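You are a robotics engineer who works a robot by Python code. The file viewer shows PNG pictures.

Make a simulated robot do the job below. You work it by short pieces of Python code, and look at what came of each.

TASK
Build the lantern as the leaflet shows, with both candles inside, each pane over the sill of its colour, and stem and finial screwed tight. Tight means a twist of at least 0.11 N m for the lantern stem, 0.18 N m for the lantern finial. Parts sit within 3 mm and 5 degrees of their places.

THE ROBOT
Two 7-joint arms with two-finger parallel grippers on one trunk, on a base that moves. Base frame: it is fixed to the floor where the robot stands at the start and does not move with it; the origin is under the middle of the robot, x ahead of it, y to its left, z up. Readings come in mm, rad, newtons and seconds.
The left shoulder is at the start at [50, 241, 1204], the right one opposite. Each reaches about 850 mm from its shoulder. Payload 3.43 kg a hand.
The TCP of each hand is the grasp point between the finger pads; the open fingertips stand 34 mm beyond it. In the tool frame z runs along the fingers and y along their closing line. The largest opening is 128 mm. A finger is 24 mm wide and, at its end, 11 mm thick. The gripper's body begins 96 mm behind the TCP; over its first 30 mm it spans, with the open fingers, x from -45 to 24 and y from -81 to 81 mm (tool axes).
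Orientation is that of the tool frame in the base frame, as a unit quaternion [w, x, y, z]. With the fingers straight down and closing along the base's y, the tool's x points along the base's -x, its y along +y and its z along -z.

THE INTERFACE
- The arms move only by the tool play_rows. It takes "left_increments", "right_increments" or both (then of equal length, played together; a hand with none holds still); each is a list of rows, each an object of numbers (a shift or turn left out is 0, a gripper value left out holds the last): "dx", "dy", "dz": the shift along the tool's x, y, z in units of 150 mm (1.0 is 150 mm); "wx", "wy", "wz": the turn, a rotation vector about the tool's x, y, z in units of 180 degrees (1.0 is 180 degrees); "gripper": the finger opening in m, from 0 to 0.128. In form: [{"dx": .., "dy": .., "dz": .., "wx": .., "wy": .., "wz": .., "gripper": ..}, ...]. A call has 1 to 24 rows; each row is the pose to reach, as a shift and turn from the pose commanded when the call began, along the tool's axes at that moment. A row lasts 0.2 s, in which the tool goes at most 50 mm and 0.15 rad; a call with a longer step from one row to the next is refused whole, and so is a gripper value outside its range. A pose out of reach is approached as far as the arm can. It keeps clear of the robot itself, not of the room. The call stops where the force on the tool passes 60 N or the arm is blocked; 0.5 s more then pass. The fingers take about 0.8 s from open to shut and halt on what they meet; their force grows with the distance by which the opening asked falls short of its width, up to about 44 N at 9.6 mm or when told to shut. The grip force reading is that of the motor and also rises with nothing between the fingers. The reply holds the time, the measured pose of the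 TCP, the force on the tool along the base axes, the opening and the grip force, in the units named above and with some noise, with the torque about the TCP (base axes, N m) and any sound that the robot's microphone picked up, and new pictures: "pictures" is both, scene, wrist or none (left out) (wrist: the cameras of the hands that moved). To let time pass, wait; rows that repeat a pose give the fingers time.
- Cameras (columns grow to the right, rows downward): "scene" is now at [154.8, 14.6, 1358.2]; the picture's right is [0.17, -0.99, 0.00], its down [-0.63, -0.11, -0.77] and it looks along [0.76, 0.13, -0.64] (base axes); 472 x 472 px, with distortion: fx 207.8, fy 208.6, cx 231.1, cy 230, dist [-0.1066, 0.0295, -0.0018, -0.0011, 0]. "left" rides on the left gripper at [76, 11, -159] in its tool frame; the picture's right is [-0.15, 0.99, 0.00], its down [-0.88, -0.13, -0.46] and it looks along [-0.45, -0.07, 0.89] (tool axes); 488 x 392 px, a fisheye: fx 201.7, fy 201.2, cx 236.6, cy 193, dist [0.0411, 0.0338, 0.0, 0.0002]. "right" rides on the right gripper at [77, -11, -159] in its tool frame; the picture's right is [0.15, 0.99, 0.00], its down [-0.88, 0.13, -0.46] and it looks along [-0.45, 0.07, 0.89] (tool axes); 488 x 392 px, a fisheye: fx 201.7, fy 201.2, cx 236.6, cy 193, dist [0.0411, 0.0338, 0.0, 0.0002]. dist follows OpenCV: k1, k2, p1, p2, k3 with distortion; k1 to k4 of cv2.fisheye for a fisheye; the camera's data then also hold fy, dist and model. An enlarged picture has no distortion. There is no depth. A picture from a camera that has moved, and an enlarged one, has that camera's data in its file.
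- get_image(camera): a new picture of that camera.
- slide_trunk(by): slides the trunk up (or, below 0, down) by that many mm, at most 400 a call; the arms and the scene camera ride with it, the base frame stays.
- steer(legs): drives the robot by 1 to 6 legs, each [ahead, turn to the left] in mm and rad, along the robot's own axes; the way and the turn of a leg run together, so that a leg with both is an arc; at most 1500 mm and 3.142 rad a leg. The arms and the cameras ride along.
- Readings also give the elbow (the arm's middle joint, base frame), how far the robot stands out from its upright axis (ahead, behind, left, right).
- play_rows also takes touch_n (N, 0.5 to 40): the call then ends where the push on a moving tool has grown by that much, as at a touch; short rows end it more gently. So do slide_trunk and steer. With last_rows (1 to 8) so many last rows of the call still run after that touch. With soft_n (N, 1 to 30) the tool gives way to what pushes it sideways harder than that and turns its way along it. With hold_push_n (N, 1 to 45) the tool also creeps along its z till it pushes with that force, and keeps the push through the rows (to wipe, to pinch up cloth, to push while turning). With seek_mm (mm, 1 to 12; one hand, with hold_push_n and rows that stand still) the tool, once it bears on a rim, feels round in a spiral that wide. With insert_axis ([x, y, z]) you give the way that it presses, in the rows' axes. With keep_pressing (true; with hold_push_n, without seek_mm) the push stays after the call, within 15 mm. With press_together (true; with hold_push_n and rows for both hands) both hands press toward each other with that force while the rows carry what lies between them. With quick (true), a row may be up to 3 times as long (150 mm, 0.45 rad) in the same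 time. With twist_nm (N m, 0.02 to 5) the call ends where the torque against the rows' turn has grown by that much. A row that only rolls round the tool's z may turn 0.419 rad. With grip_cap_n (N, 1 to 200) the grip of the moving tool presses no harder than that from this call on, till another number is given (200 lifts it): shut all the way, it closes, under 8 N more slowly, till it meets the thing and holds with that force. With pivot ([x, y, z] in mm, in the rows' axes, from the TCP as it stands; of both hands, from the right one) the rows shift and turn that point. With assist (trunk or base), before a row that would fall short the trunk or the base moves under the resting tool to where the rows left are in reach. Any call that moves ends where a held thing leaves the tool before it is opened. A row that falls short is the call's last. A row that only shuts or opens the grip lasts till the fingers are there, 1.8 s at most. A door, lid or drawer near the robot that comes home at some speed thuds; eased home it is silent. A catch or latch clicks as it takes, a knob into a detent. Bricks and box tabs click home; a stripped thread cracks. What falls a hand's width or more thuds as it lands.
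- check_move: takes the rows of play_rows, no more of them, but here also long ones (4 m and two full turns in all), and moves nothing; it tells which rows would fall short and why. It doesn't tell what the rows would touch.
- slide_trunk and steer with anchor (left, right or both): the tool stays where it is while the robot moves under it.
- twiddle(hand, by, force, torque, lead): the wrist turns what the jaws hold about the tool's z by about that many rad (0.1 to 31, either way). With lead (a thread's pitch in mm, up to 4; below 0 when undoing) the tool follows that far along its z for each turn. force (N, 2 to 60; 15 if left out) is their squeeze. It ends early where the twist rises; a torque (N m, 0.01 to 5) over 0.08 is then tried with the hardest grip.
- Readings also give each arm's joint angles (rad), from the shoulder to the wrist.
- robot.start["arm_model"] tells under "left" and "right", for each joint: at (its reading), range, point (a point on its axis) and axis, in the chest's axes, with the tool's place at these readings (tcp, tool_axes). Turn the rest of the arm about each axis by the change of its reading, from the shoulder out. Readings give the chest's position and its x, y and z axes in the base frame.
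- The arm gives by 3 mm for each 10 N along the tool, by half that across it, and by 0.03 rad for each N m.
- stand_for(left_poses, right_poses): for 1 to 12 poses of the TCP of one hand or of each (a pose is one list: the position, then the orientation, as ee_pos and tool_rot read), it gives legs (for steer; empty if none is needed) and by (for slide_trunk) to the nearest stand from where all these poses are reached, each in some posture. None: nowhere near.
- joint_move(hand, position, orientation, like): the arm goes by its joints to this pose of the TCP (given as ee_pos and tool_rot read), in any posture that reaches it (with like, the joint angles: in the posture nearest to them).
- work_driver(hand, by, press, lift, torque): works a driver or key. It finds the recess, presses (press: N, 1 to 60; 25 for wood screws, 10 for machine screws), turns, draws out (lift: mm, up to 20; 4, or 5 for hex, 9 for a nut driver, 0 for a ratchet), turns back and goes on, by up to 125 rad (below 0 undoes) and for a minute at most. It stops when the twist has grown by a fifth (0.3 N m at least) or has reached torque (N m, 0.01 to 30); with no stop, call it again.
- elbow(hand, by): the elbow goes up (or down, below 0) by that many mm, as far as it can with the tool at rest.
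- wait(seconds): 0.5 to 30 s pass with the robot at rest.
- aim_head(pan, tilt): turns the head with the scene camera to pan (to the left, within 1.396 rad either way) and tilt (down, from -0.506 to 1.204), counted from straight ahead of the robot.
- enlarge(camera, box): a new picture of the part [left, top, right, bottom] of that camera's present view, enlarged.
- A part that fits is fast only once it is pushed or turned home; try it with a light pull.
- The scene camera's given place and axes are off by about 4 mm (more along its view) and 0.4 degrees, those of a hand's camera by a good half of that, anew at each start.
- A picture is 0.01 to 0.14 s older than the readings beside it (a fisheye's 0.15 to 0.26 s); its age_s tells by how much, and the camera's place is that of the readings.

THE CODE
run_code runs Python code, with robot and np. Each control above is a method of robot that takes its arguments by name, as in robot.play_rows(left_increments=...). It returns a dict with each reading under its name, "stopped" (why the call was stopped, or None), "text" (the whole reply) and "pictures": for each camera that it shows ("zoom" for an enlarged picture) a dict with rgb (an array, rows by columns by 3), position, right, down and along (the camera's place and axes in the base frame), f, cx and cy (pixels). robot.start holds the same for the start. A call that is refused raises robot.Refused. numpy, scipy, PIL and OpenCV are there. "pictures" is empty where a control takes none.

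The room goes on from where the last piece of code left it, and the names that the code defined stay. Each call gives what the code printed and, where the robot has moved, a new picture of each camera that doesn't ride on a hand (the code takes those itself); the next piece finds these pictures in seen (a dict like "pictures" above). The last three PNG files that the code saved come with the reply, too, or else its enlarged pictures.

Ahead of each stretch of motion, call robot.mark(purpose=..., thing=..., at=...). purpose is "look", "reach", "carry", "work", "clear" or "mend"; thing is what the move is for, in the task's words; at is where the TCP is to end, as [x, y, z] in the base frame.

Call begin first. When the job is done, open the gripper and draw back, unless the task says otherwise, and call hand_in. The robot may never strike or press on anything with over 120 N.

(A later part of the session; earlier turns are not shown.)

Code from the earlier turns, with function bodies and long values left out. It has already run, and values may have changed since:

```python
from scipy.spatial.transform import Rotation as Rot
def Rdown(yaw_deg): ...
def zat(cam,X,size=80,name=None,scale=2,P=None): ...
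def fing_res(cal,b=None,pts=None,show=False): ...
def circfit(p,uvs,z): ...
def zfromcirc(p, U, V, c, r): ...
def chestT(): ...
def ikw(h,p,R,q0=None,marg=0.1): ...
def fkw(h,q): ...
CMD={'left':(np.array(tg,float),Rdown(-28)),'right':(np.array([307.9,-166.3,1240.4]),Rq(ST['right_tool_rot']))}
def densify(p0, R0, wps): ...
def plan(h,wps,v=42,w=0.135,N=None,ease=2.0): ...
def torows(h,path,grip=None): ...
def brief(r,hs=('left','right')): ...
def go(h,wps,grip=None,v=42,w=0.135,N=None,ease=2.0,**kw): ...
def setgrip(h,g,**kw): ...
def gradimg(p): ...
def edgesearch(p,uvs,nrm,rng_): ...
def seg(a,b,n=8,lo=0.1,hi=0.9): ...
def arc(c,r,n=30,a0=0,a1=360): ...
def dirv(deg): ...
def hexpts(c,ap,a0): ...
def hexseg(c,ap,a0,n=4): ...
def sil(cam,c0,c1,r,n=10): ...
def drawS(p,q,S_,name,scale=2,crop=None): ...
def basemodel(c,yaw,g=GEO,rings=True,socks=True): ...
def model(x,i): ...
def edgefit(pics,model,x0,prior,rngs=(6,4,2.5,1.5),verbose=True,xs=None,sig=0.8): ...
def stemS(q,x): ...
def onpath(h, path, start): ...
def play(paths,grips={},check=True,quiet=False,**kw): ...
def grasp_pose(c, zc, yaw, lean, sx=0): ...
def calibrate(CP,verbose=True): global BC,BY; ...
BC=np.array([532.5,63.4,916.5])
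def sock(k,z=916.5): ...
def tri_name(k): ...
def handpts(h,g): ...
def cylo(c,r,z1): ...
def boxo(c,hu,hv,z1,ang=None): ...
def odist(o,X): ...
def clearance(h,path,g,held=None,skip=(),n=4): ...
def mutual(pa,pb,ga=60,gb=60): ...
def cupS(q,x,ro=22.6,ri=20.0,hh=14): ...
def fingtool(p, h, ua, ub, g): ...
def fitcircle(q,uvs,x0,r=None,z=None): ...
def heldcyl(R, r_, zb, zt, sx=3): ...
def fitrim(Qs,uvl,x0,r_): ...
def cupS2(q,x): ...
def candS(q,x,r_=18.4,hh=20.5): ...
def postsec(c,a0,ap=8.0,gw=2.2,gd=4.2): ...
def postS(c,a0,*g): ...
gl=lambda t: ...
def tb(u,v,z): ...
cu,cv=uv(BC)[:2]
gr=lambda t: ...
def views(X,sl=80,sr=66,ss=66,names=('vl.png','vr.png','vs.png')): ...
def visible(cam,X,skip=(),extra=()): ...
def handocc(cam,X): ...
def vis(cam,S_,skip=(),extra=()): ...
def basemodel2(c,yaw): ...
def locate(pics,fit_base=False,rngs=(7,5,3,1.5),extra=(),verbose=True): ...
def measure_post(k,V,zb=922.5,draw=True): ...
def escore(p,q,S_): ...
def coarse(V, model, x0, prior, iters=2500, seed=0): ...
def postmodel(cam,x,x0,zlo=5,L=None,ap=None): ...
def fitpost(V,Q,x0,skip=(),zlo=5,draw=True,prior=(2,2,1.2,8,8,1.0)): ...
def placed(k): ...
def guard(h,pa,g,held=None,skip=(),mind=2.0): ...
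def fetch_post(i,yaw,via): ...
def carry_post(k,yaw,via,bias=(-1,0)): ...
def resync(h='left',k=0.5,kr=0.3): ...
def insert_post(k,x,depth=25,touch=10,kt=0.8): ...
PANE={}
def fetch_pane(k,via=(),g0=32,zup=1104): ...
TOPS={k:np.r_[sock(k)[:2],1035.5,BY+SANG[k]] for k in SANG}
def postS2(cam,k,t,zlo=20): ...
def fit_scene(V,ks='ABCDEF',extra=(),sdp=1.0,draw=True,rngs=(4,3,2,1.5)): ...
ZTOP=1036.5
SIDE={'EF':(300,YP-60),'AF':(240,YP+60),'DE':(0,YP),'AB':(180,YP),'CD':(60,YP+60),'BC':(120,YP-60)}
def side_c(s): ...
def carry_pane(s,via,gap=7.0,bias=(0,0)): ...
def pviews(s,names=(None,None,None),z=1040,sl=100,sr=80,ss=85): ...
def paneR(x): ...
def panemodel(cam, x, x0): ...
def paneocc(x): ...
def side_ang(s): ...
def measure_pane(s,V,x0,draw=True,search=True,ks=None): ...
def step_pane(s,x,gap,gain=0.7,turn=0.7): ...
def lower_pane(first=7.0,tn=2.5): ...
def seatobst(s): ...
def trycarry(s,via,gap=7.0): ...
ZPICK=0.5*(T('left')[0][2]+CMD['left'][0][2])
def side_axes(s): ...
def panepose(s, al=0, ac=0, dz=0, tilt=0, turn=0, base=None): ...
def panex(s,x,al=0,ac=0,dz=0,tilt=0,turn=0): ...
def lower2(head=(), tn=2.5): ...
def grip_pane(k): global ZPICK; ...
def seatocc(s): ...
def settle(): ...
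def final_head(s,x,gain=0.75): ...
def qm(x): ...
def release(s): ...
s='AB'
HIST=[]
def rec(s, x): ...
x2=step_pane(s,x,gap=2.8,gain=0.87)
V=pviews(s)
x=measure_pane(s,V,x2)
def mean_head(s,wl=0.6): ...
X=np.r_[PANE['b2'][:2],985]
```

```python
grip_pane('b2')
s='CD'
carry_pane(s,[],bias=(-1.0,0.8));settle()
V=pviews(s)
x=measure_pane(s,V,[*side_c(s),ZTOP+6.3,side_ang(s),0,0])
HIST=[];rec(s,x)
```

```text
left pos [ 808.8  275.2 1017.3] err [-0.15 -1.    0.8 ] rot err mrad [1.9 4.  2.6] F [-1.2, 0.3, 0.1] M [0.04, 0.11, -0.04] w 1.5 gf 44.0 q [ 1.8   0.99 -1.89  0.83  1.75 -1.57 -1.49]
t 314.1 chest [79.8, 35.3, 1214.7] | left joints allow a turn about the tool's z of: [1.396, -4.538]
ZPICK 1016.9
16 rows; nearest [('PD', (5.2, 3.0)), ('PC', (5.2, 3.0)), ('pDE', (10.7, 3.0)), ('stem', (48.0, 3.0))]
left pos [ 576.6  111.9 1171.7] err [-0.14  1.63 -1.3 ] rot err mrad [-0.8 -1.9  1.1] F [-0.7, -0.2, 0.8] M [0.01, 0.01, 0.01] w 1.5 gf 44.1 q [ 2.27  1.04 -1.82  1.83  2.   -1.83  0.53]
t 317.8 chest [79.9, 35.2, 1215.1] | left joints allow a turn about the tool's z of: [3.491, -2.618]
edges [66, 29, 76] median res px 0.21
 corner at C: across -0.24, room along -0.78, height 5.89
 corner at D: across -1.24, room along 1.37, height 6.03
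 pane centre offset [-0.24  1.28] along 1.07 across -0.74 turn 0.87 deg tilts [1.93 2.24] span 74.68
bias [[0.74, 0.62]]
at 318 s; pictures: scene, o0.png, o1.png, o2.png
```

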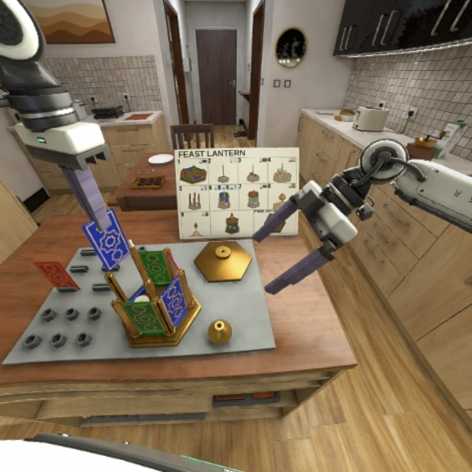

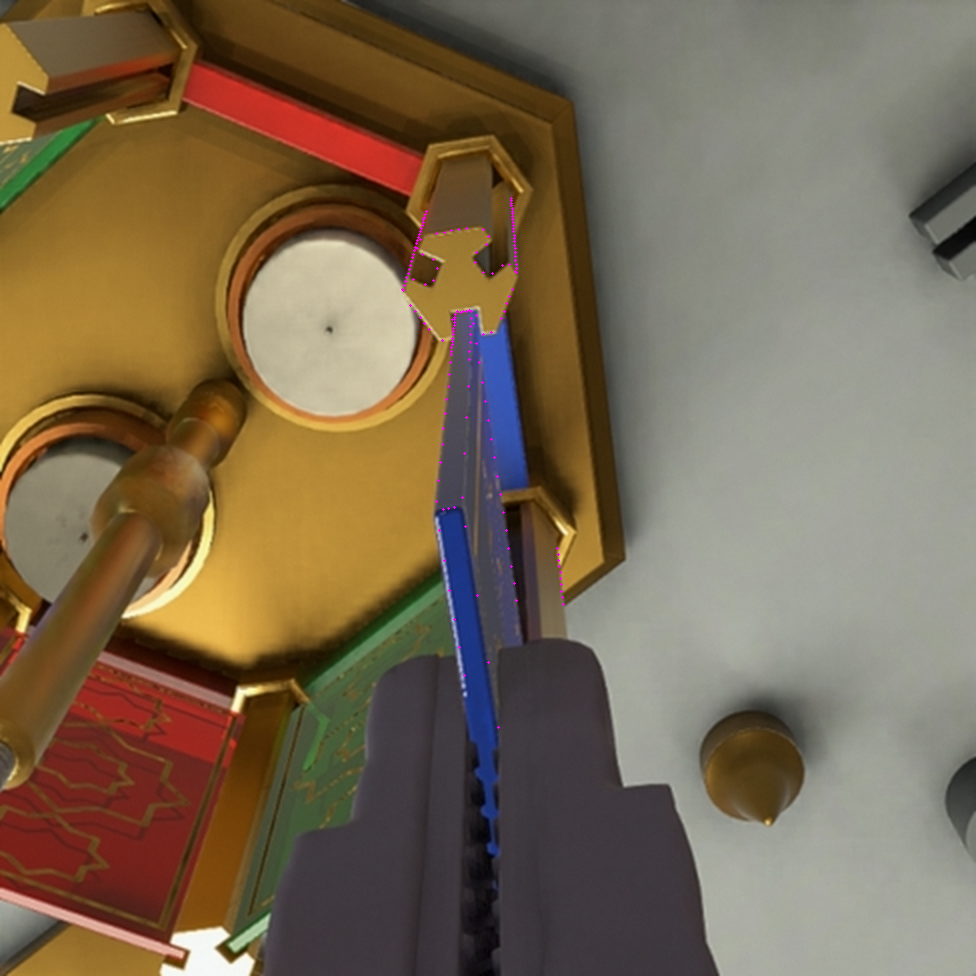

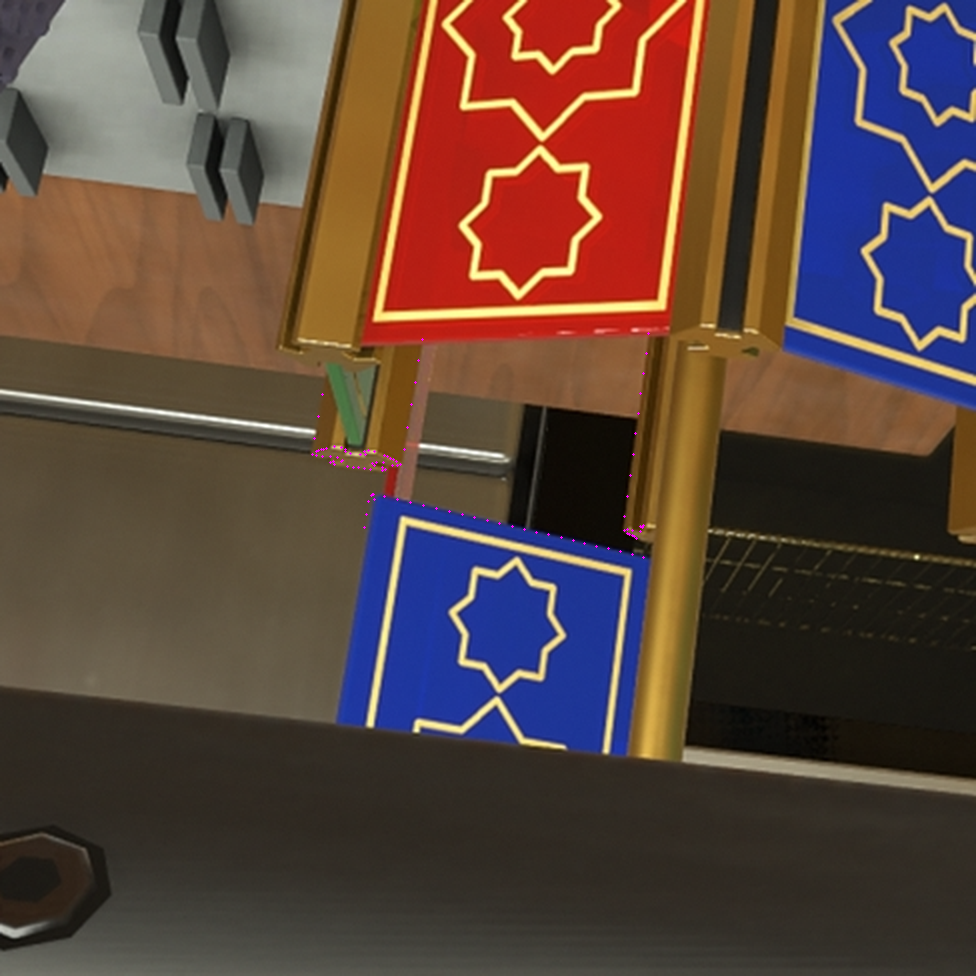

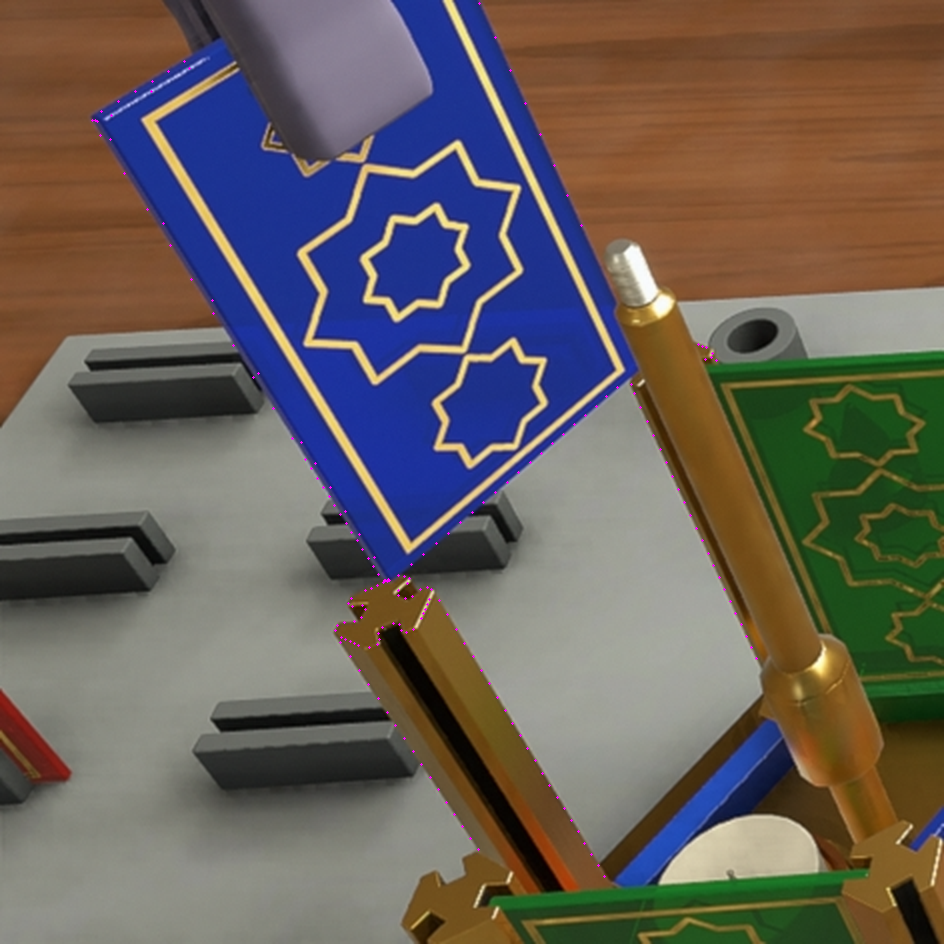

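```python
for k in 'CD': print(k,TOPS[k],TOPS[k][:2]-sock(k)[:2])
for i in range(2):
    x_,o=qm(x);es,en=side_axes(s);print(o,(x_[3]-np.degrees(np.arctan2(es[1],es[0]))+180)%360-180,TOPS['D'])
x=x_
def offs(s,x):
    es,en=side_axes(s);d=np.r_[x[:2]-side_c(s),0];return d@es,d@en,x[2]-ZTOP,(x[3]-np.degrees(np.arctan2(es[1],es[0]))+180)%360-180
def tip_step(s,x,al_t=-0.9,hz=2.7,tilt=0.035):
    al,ac,h_,tu=offs(s,x);a_=(al_t-al)*0.9;c_=-ac*0.9;dz=hz-h_;tl=tilt-x[4]/1000
    w1=panepose(s,al=a_,ac=c_,dz=dz*0.4,tilt=tl,turn=-tu*0.85);w2=panepose(s,al=a_,ac=c_,dz=dz,tilt=tl,turn=-tu*0.85)
    go('left',[(*w1,0.6),w2],v=2.2,w=0.02,ease=0.7,touch_n=2.5);settle()
    x2=panex(s,x,a_,c_,dz,turn=-tu*0.85);x2[4]=tilt*1000;return x2,tl
x2,TL=tip_step(s,x)
V=pviews(s);x=measure_pane(s,V,x2);rec(s,x)
```

```text
C [ 551.17  135.86 1036.63   75.74] [ 0.   -0.39]
D [ 604.28   83.36 1036.63   15.04] [-0.64 -0.3 ]
(np.float64(1.04), np.float64(-0.81), np.float64(6.08)) 0.9378555462664337 [ 604.19   83.42 1036.66   15.2 ]
(np.float64(1.02), np.float64(-0.75), np.float64(6.12)) 0.9341981630057035 [ 604.22   83.45 1036.72   15.31]
left pos [ 574.3  110.7 1170.3] err [-0.22 -0.82  0.79] rot err mrad [ 6.9  5.7 -0.2] F [-0.1, -0.1, 0.0] M [-0.01, 0.01, 0.02] w 1.5 gf 44.3 q [ 2.28  1.06 -1.81  1.86  1.99 -1.81  0.52]
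t 319.3 chest [79.9, 35.2, 1215.1] | left joints allow a turn about the tool's z of: [3.491, -2.618]
edges [68, 31, 79] median res px 0.23
 corner at C: across 0.09, room along 0.64, height 3.12
 corner at D: across -0.07, room along -0.08, height 4.72
 pane centre offset [ 0.25 -0.26] along -0.36 across 0.01 turn 0.14 deg tilts [25.98 -0.34] span 74.64
bias [[0.74, 0.62], [0.44, 0.83]]
at 320 s; pictures: scene, o0.png, o1.png, o2.png
```

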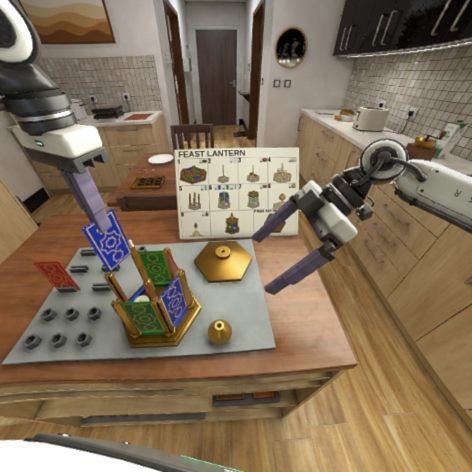

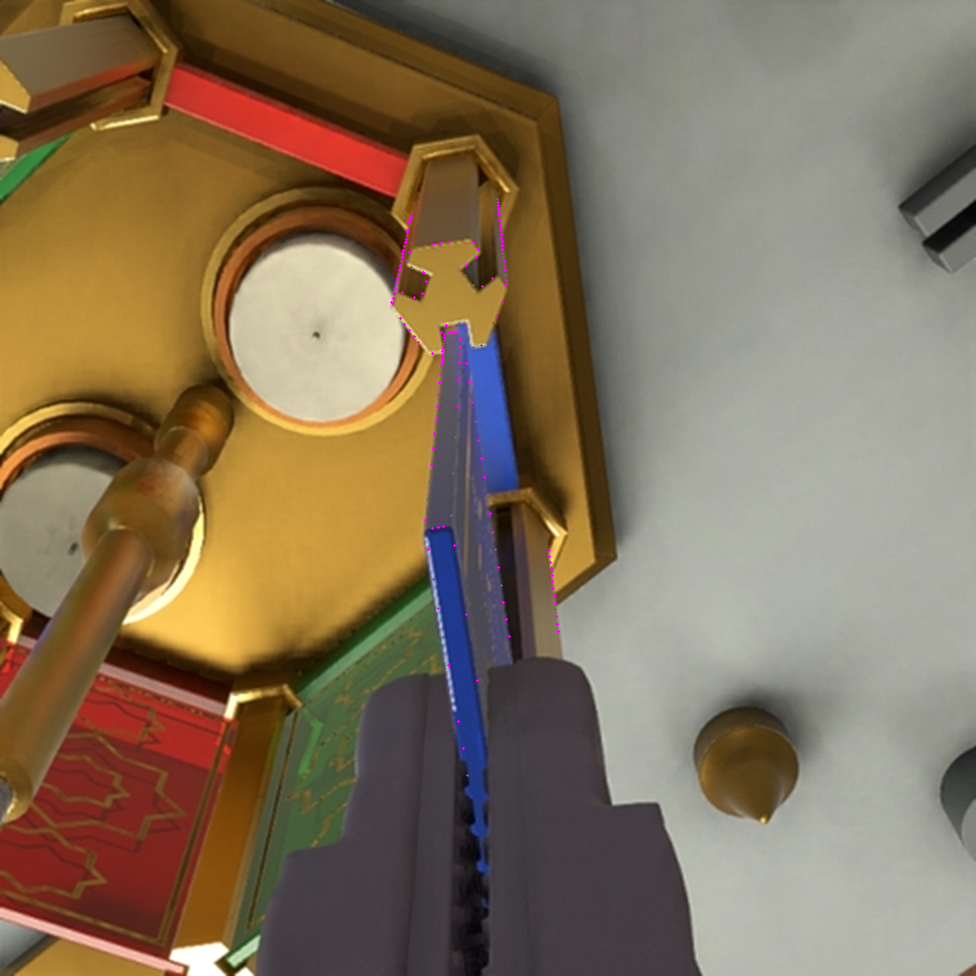

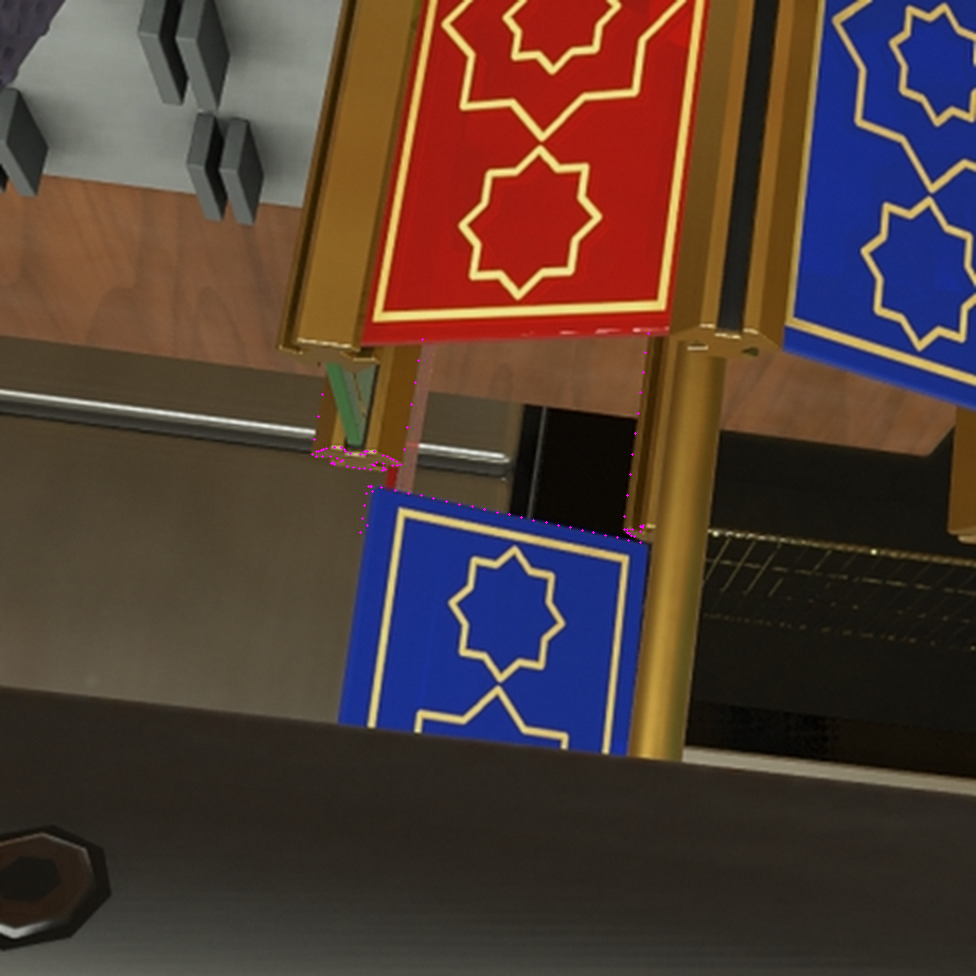

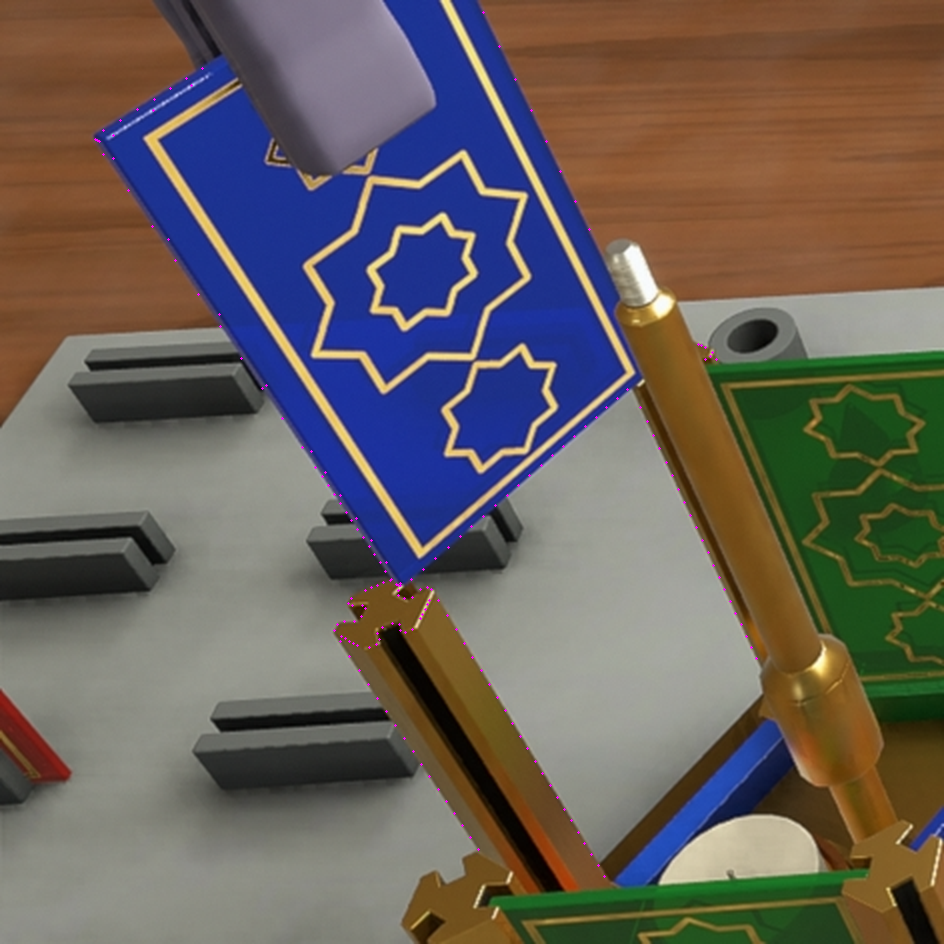

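```python
pa=[(*panepose(s,al=-0.45*f,ac=0,dz=z_,tilt=0.012*f,turn=-0.1*f),0) for f,z_ in[(0.7,-1.0),(1,-2.2),(1,-3.2),(1,-3.8)]]
r=play({'left':pa},touch_n=2.5);settle();TL+=0.012
x2=panex(s,x,-0.45,0,-3.8,turn=-0.1);x2[4]+=12
V=pviews(s);x=measure_pane(s,V,x2);rec(s,x)
```

```text
left pos [ 573.7  112.3 1166.7] err [-0.03 -0.01  1.05] rot err mrad [ 2.1 -2.   1.6] F [-0.3, -0.3, 0.0] M [-0.01, -0.03, 0.04] w 1.5 gf 44.4 q [ 2.27  1.08 -1.81  1.89  1.98 -1.8   0.53]
t 320.7 chest [79.9, 35.3, 1215.1] | left joints allow a turn about the tool's z of: [3.491, -2.618]
edges [71, 31, 78] median res px 0.24
 corner at C: across 0.14, room along 1.80, height -1.12
 corner at D: across 0.09, room along -1.17, height 1.61
 pane centre offset [ 0.97 -1.13] along -1.49 across 0.11 turn 0.04 deg tilts [43.52 -0.82] span 74.66
bias [[0.74, 0.62], [0.44, 0.83], [0.87, 0.36]]
at 321 s; pictures: scene, o0.png, o1.png, o2.png
```

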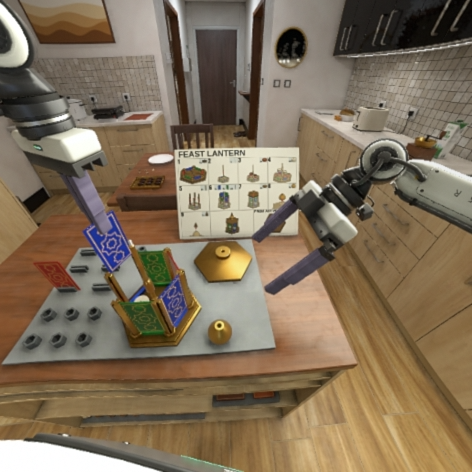

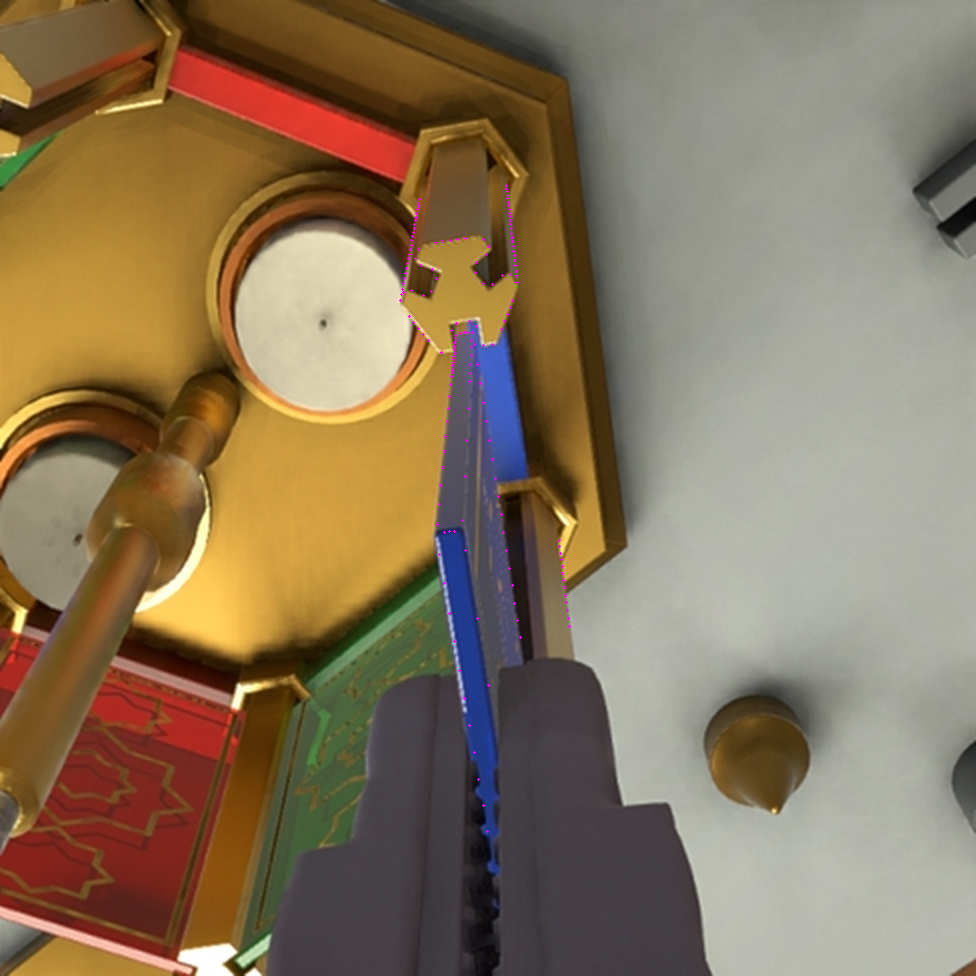

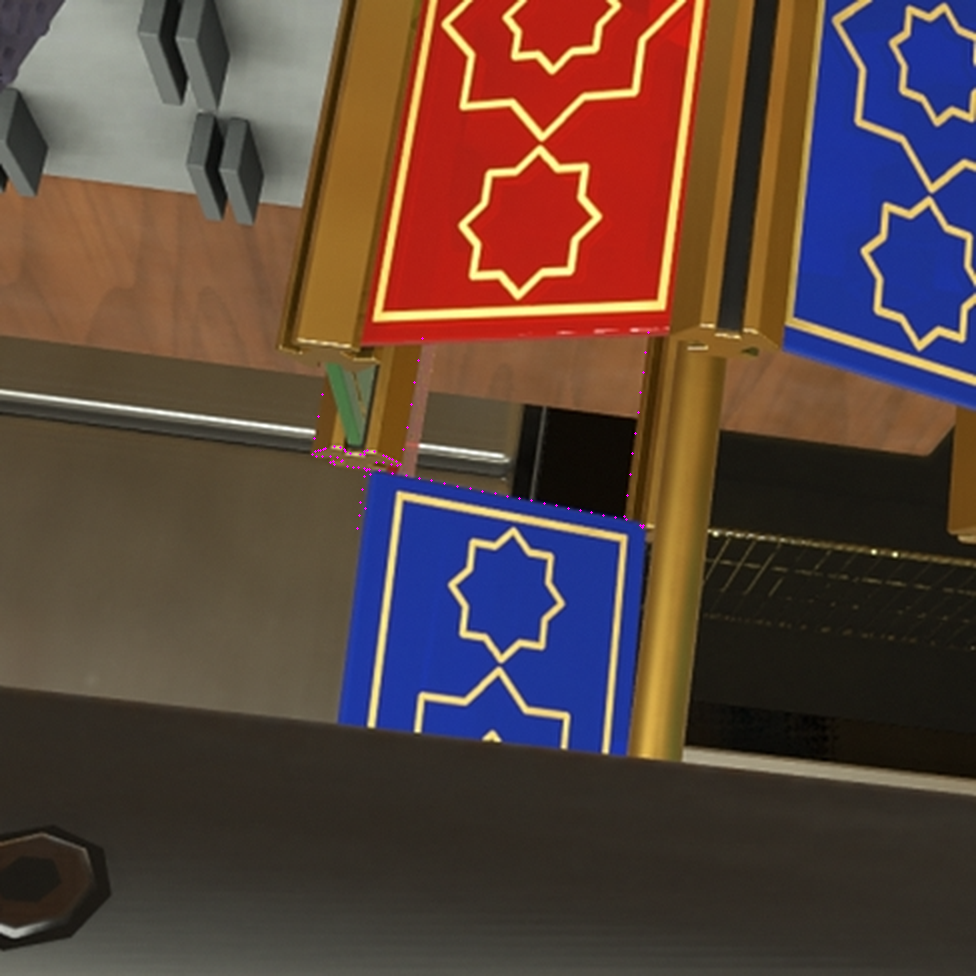

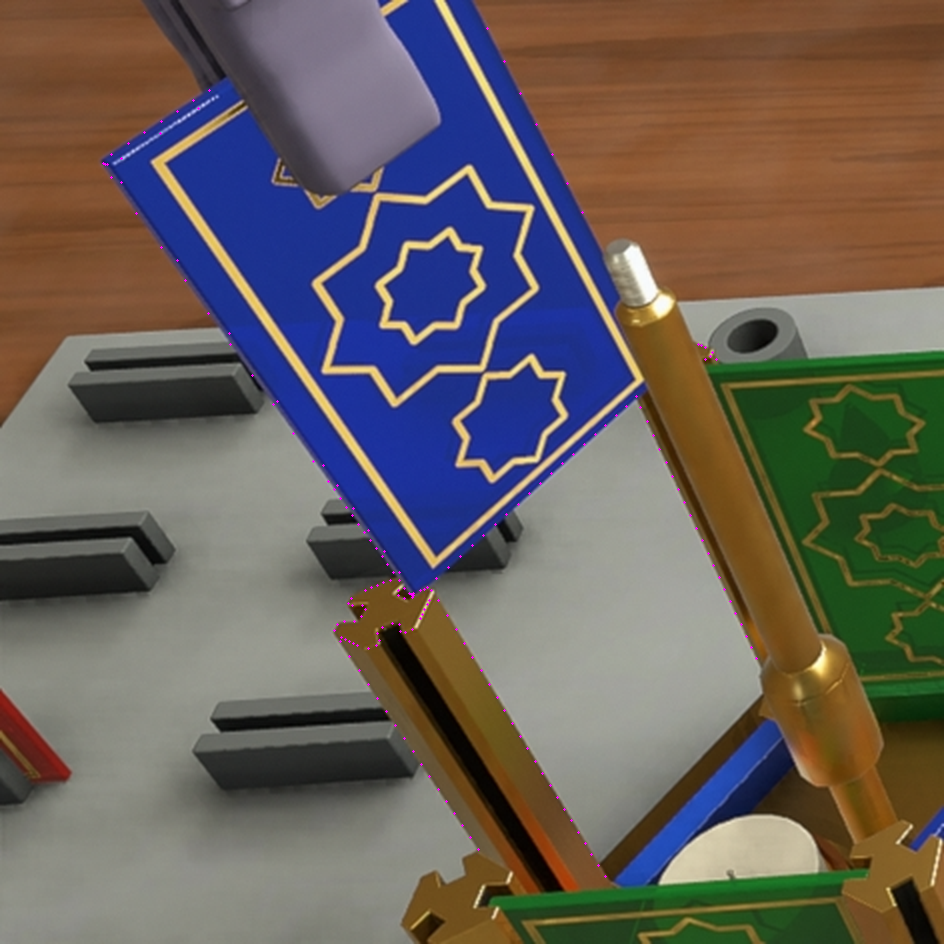

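```python
print(TL)
head=[panepose(s,al=a_,ac=-0.05,dz=z_,tilt=-TL*t_) for a_,z_,t_ in[(1.1,-0.2,0),(2.0,-0.5,0),(2.0,-1.5,0),(2.0,-2.8,0),(1.9,-4.5,0.1),(1.7,-6.5,0.35),(1.5,-9,0.7),(1.3,-12,1)]]
print(Rot.from_matrix(head[-1][1]@Rdown(SIDE[s][1]).T).as_rotvec())
r=lower2(head)
X=np.r_[side_c(s),980]
b=zat('scene',X,120,'b.png');c=zat('left',X,150,'c.png')
```

```text
0.04425601419110678
[-0.    0.   -0.02]
21 rows
left pos [ 577.7  107.9 1046. ] err [ 0.77 -1.31  0.  ] rot err mrad [ 1.1 -2.6 -0.3] F [0.3, 0.4, 1.4] M [0.07, -0.04, 0.02] w 1.5 gf 44.1 q [ 2.06  1.13 -1.92  2.    1.79 -1.57  0.56]
t 328.5 chest [78.9, 35.0, 1215.4] | left joints allow a turn about the tool's z of: [3.491, -2.443] ; stopped in row 21 (left hand): the force on the tool changed by as much as was asked; the commanded pose now lies on the row's line, as far along as the tool got
TCP [ 577.7  107.9 1046. ] expected 1046.4
at 328 s; pictures: scene, b.png, c.png
```

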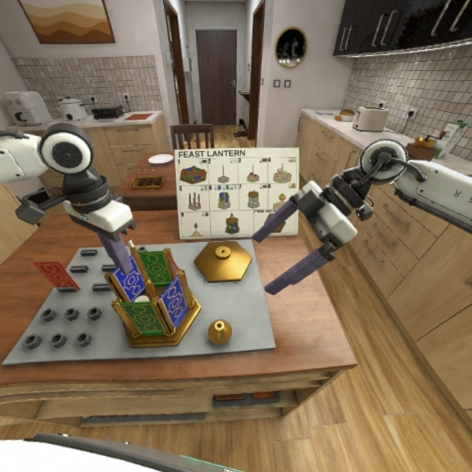

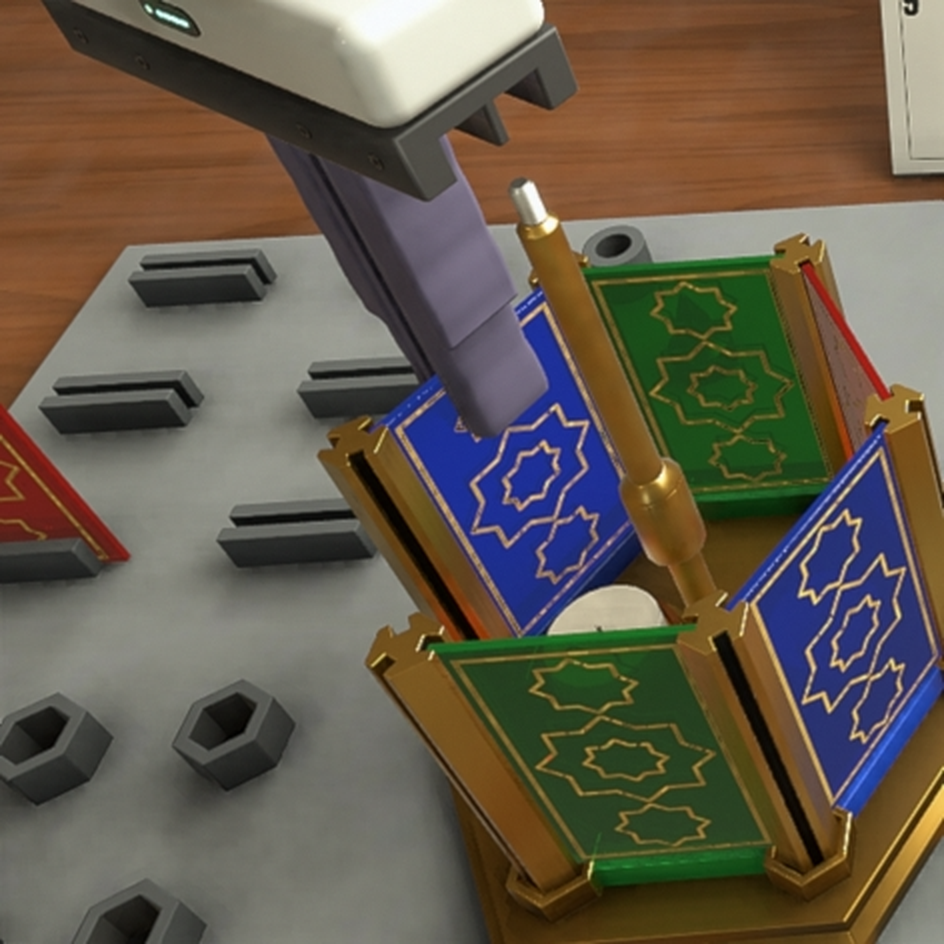

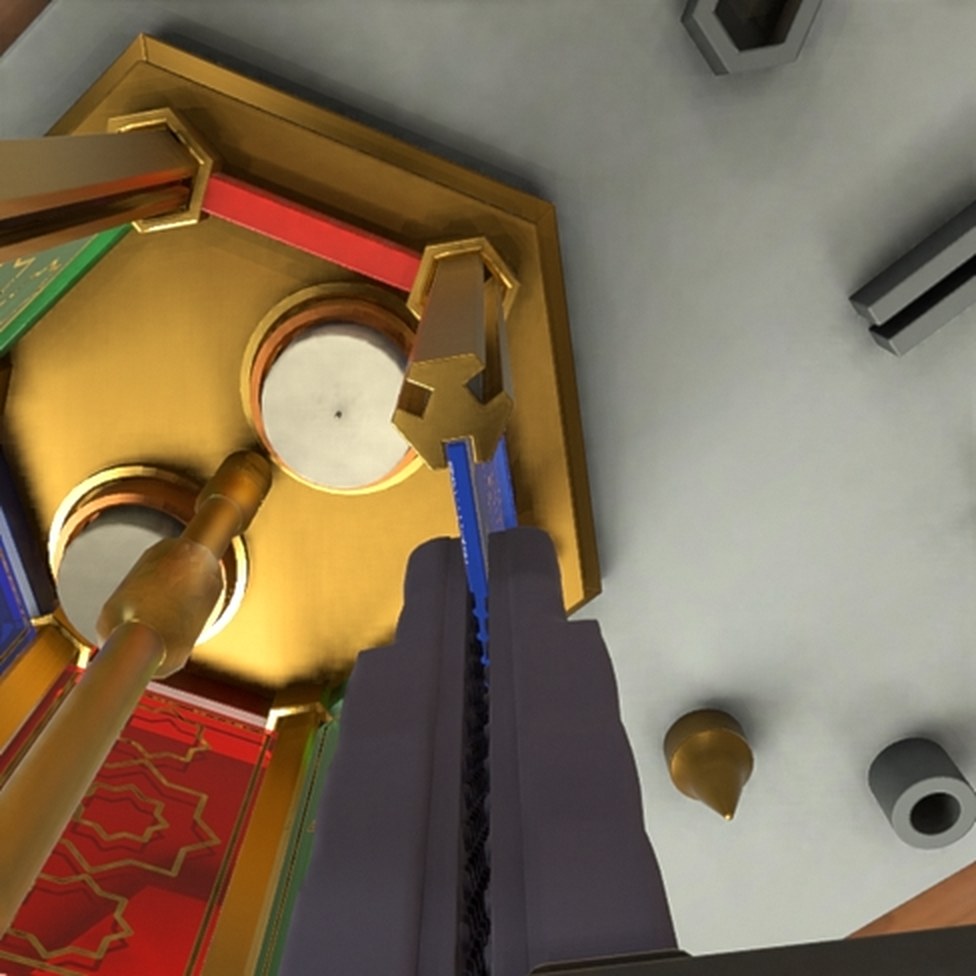

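```python
release('CD')
try:
    fetch_pane('r2',g0=22)
except RuntimeError as e: print(e)
X=np.r_[PANE['r2'][:2],985]
a=zat('left',X,120,'a.png');c=zat('scene',np.r_[BC[:2],990],110,'c.png')
```

```text
left pos [ 577.6  107.8 1046. ] err [ 0.67 -1.41  0.  ] rot err mrad [ 1.1 -2.6 -0.3] F [0.1, 0.5, 0.3] M [0.01, -0.02, -0.02] w 13.7 gf 0.0 q [ 2.06  1.13 -1.92  2.    1.79 -1.57  0.56]
t 329.0 chest [78.9, 34.9, 1215.4] | left joints allow a turn about the tool's z of: [3.491, -2.443]
14 rows; nearest [('r2', (5.8, 3.0)), ('pCD', (8.5, 0.69)), ('stem', (17.1, 0.21)), ('PC', (18.0, 0.21))]
left pos [ 673.6  310.5 1018.4] err [ 0.73 -0.3   1.9 ] rot err mrad [ 0.4  2.8 -3. ] F [0.0, 0.1, -0.2] M [0.04, 0.07, -0.01] w 21.6 gf 0.1 q [ 1.92  1.5  -1.82  1.64  1.6  -1.67 -1.18]
t 332.1 chest [78.9, 35.0, 1215.4] | left joints allow a turn about the tool's z of: [1.745, -4.189]
at 332 s; pictures: scene, a.png, c.png
```

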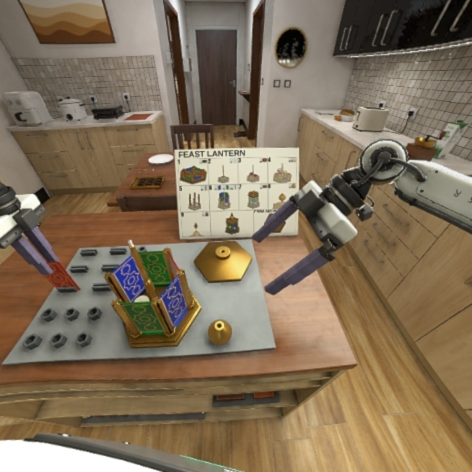

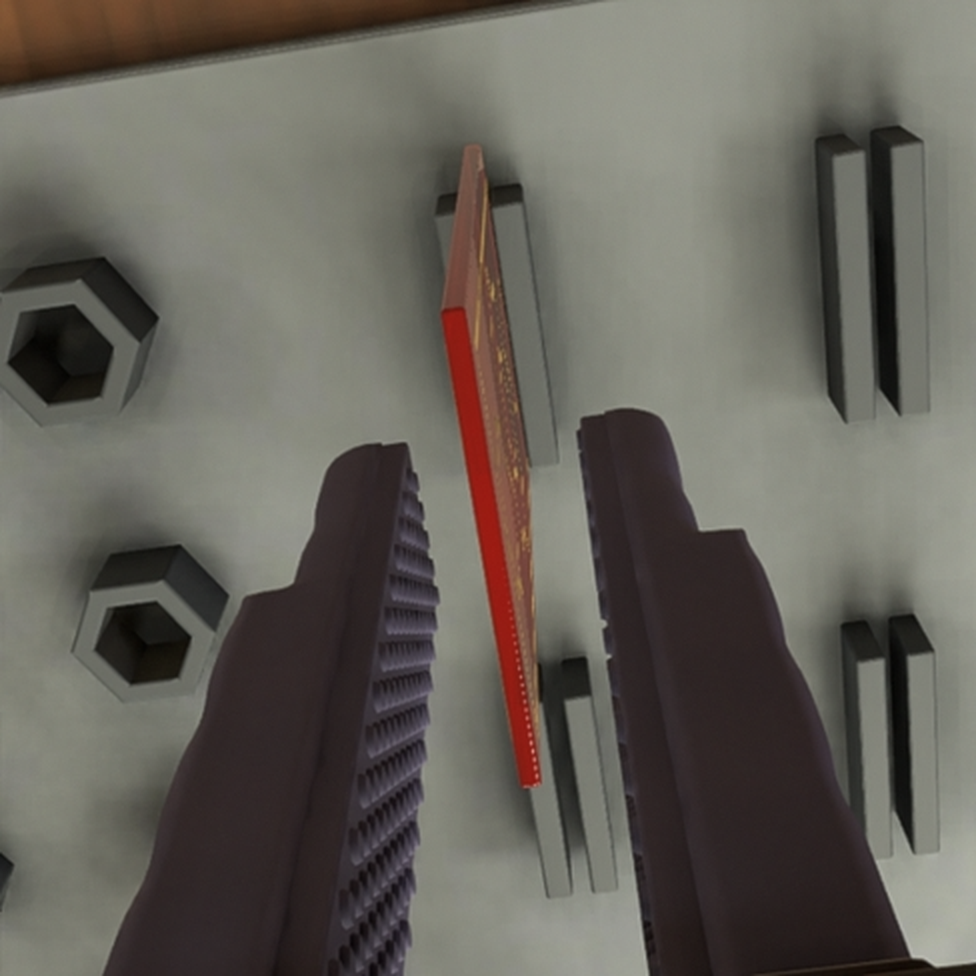

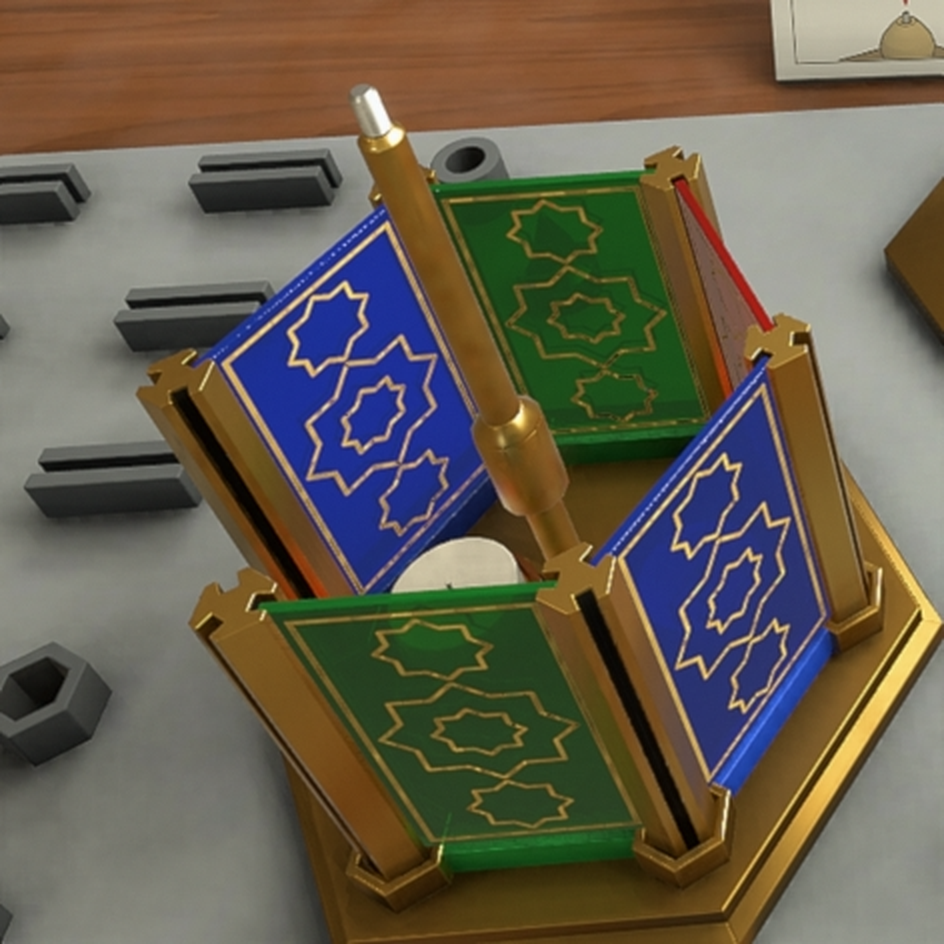

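```python
grip_pane('r2')
s='CB';SIDE['CB']=SIDE['BC'];print(side_ang(s),side_ang('BC'))
carry_pane(s,[],bias=(-0.7,0.5));settle()
V=pviews(s)
x=measure_pane(s,V,[*side_c(s),ZTOP+6.3,side_ang(s),0,0])
HIST=[];rec(s,x)
```

```text
left pos [ 673.3  310.  1018.5] err [ 0.43 -0.8   2.  ] rot err mrad [ 0.4  2.8 -0.2] F [0.2, 0.9, -0.5] M [-0.01, 0.01, 0.03] w 1.8 gf 44.2 q [ 1.92  1.5  -1.82  1.64  1.6  -1.67 -1.18]
t 333.4 chest [78.8, 34.9, 1215.4] | left joints allow a turn about the tool's z of: [1.745, -4.189]
ZPICK 1017.5
15.629999999999972 -164.37000000000003
16 rows; nearest [('PB', (5.2, 3.0)), ('PC', (5.2, 3.0)), ('pAB', (10.3, 3.0)), ('pCD', (10.7, 3.0))]
left pos [ 513.9  125.2 1173.9] err [-0.47 -1.38  0.9 ] rot err mrad [ 2.5 -3.7  6.2] F [0.0, 0.7, -0.2] M [0.0, -0.02, -0.01] w 1.8 gf 44.2 q [ 2.49  1.11 -1.96  2.06  2.12 -1.79 -1.43]
t 337.1 chest [79.8, 35.5, 1216.2] | left joints allow a turn about the tool's z of: [1.571, -4.538]
edges [65, 27, 85] median res px 0.22
 corner at C: across -0.37, room along -0.79, height 6.10
 corner at B: across -0.97, room along 1.55, height 5.92
 pane centre offset [ 1.31 -0.33] along 1.17 across -0.67 turn 0.52 deg tilts [-2.24  1.29] span 74.85
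bias [[1.92, -0.95]]
at 338 s; pictures: scene, o0.png, o1.png, o2.png
```

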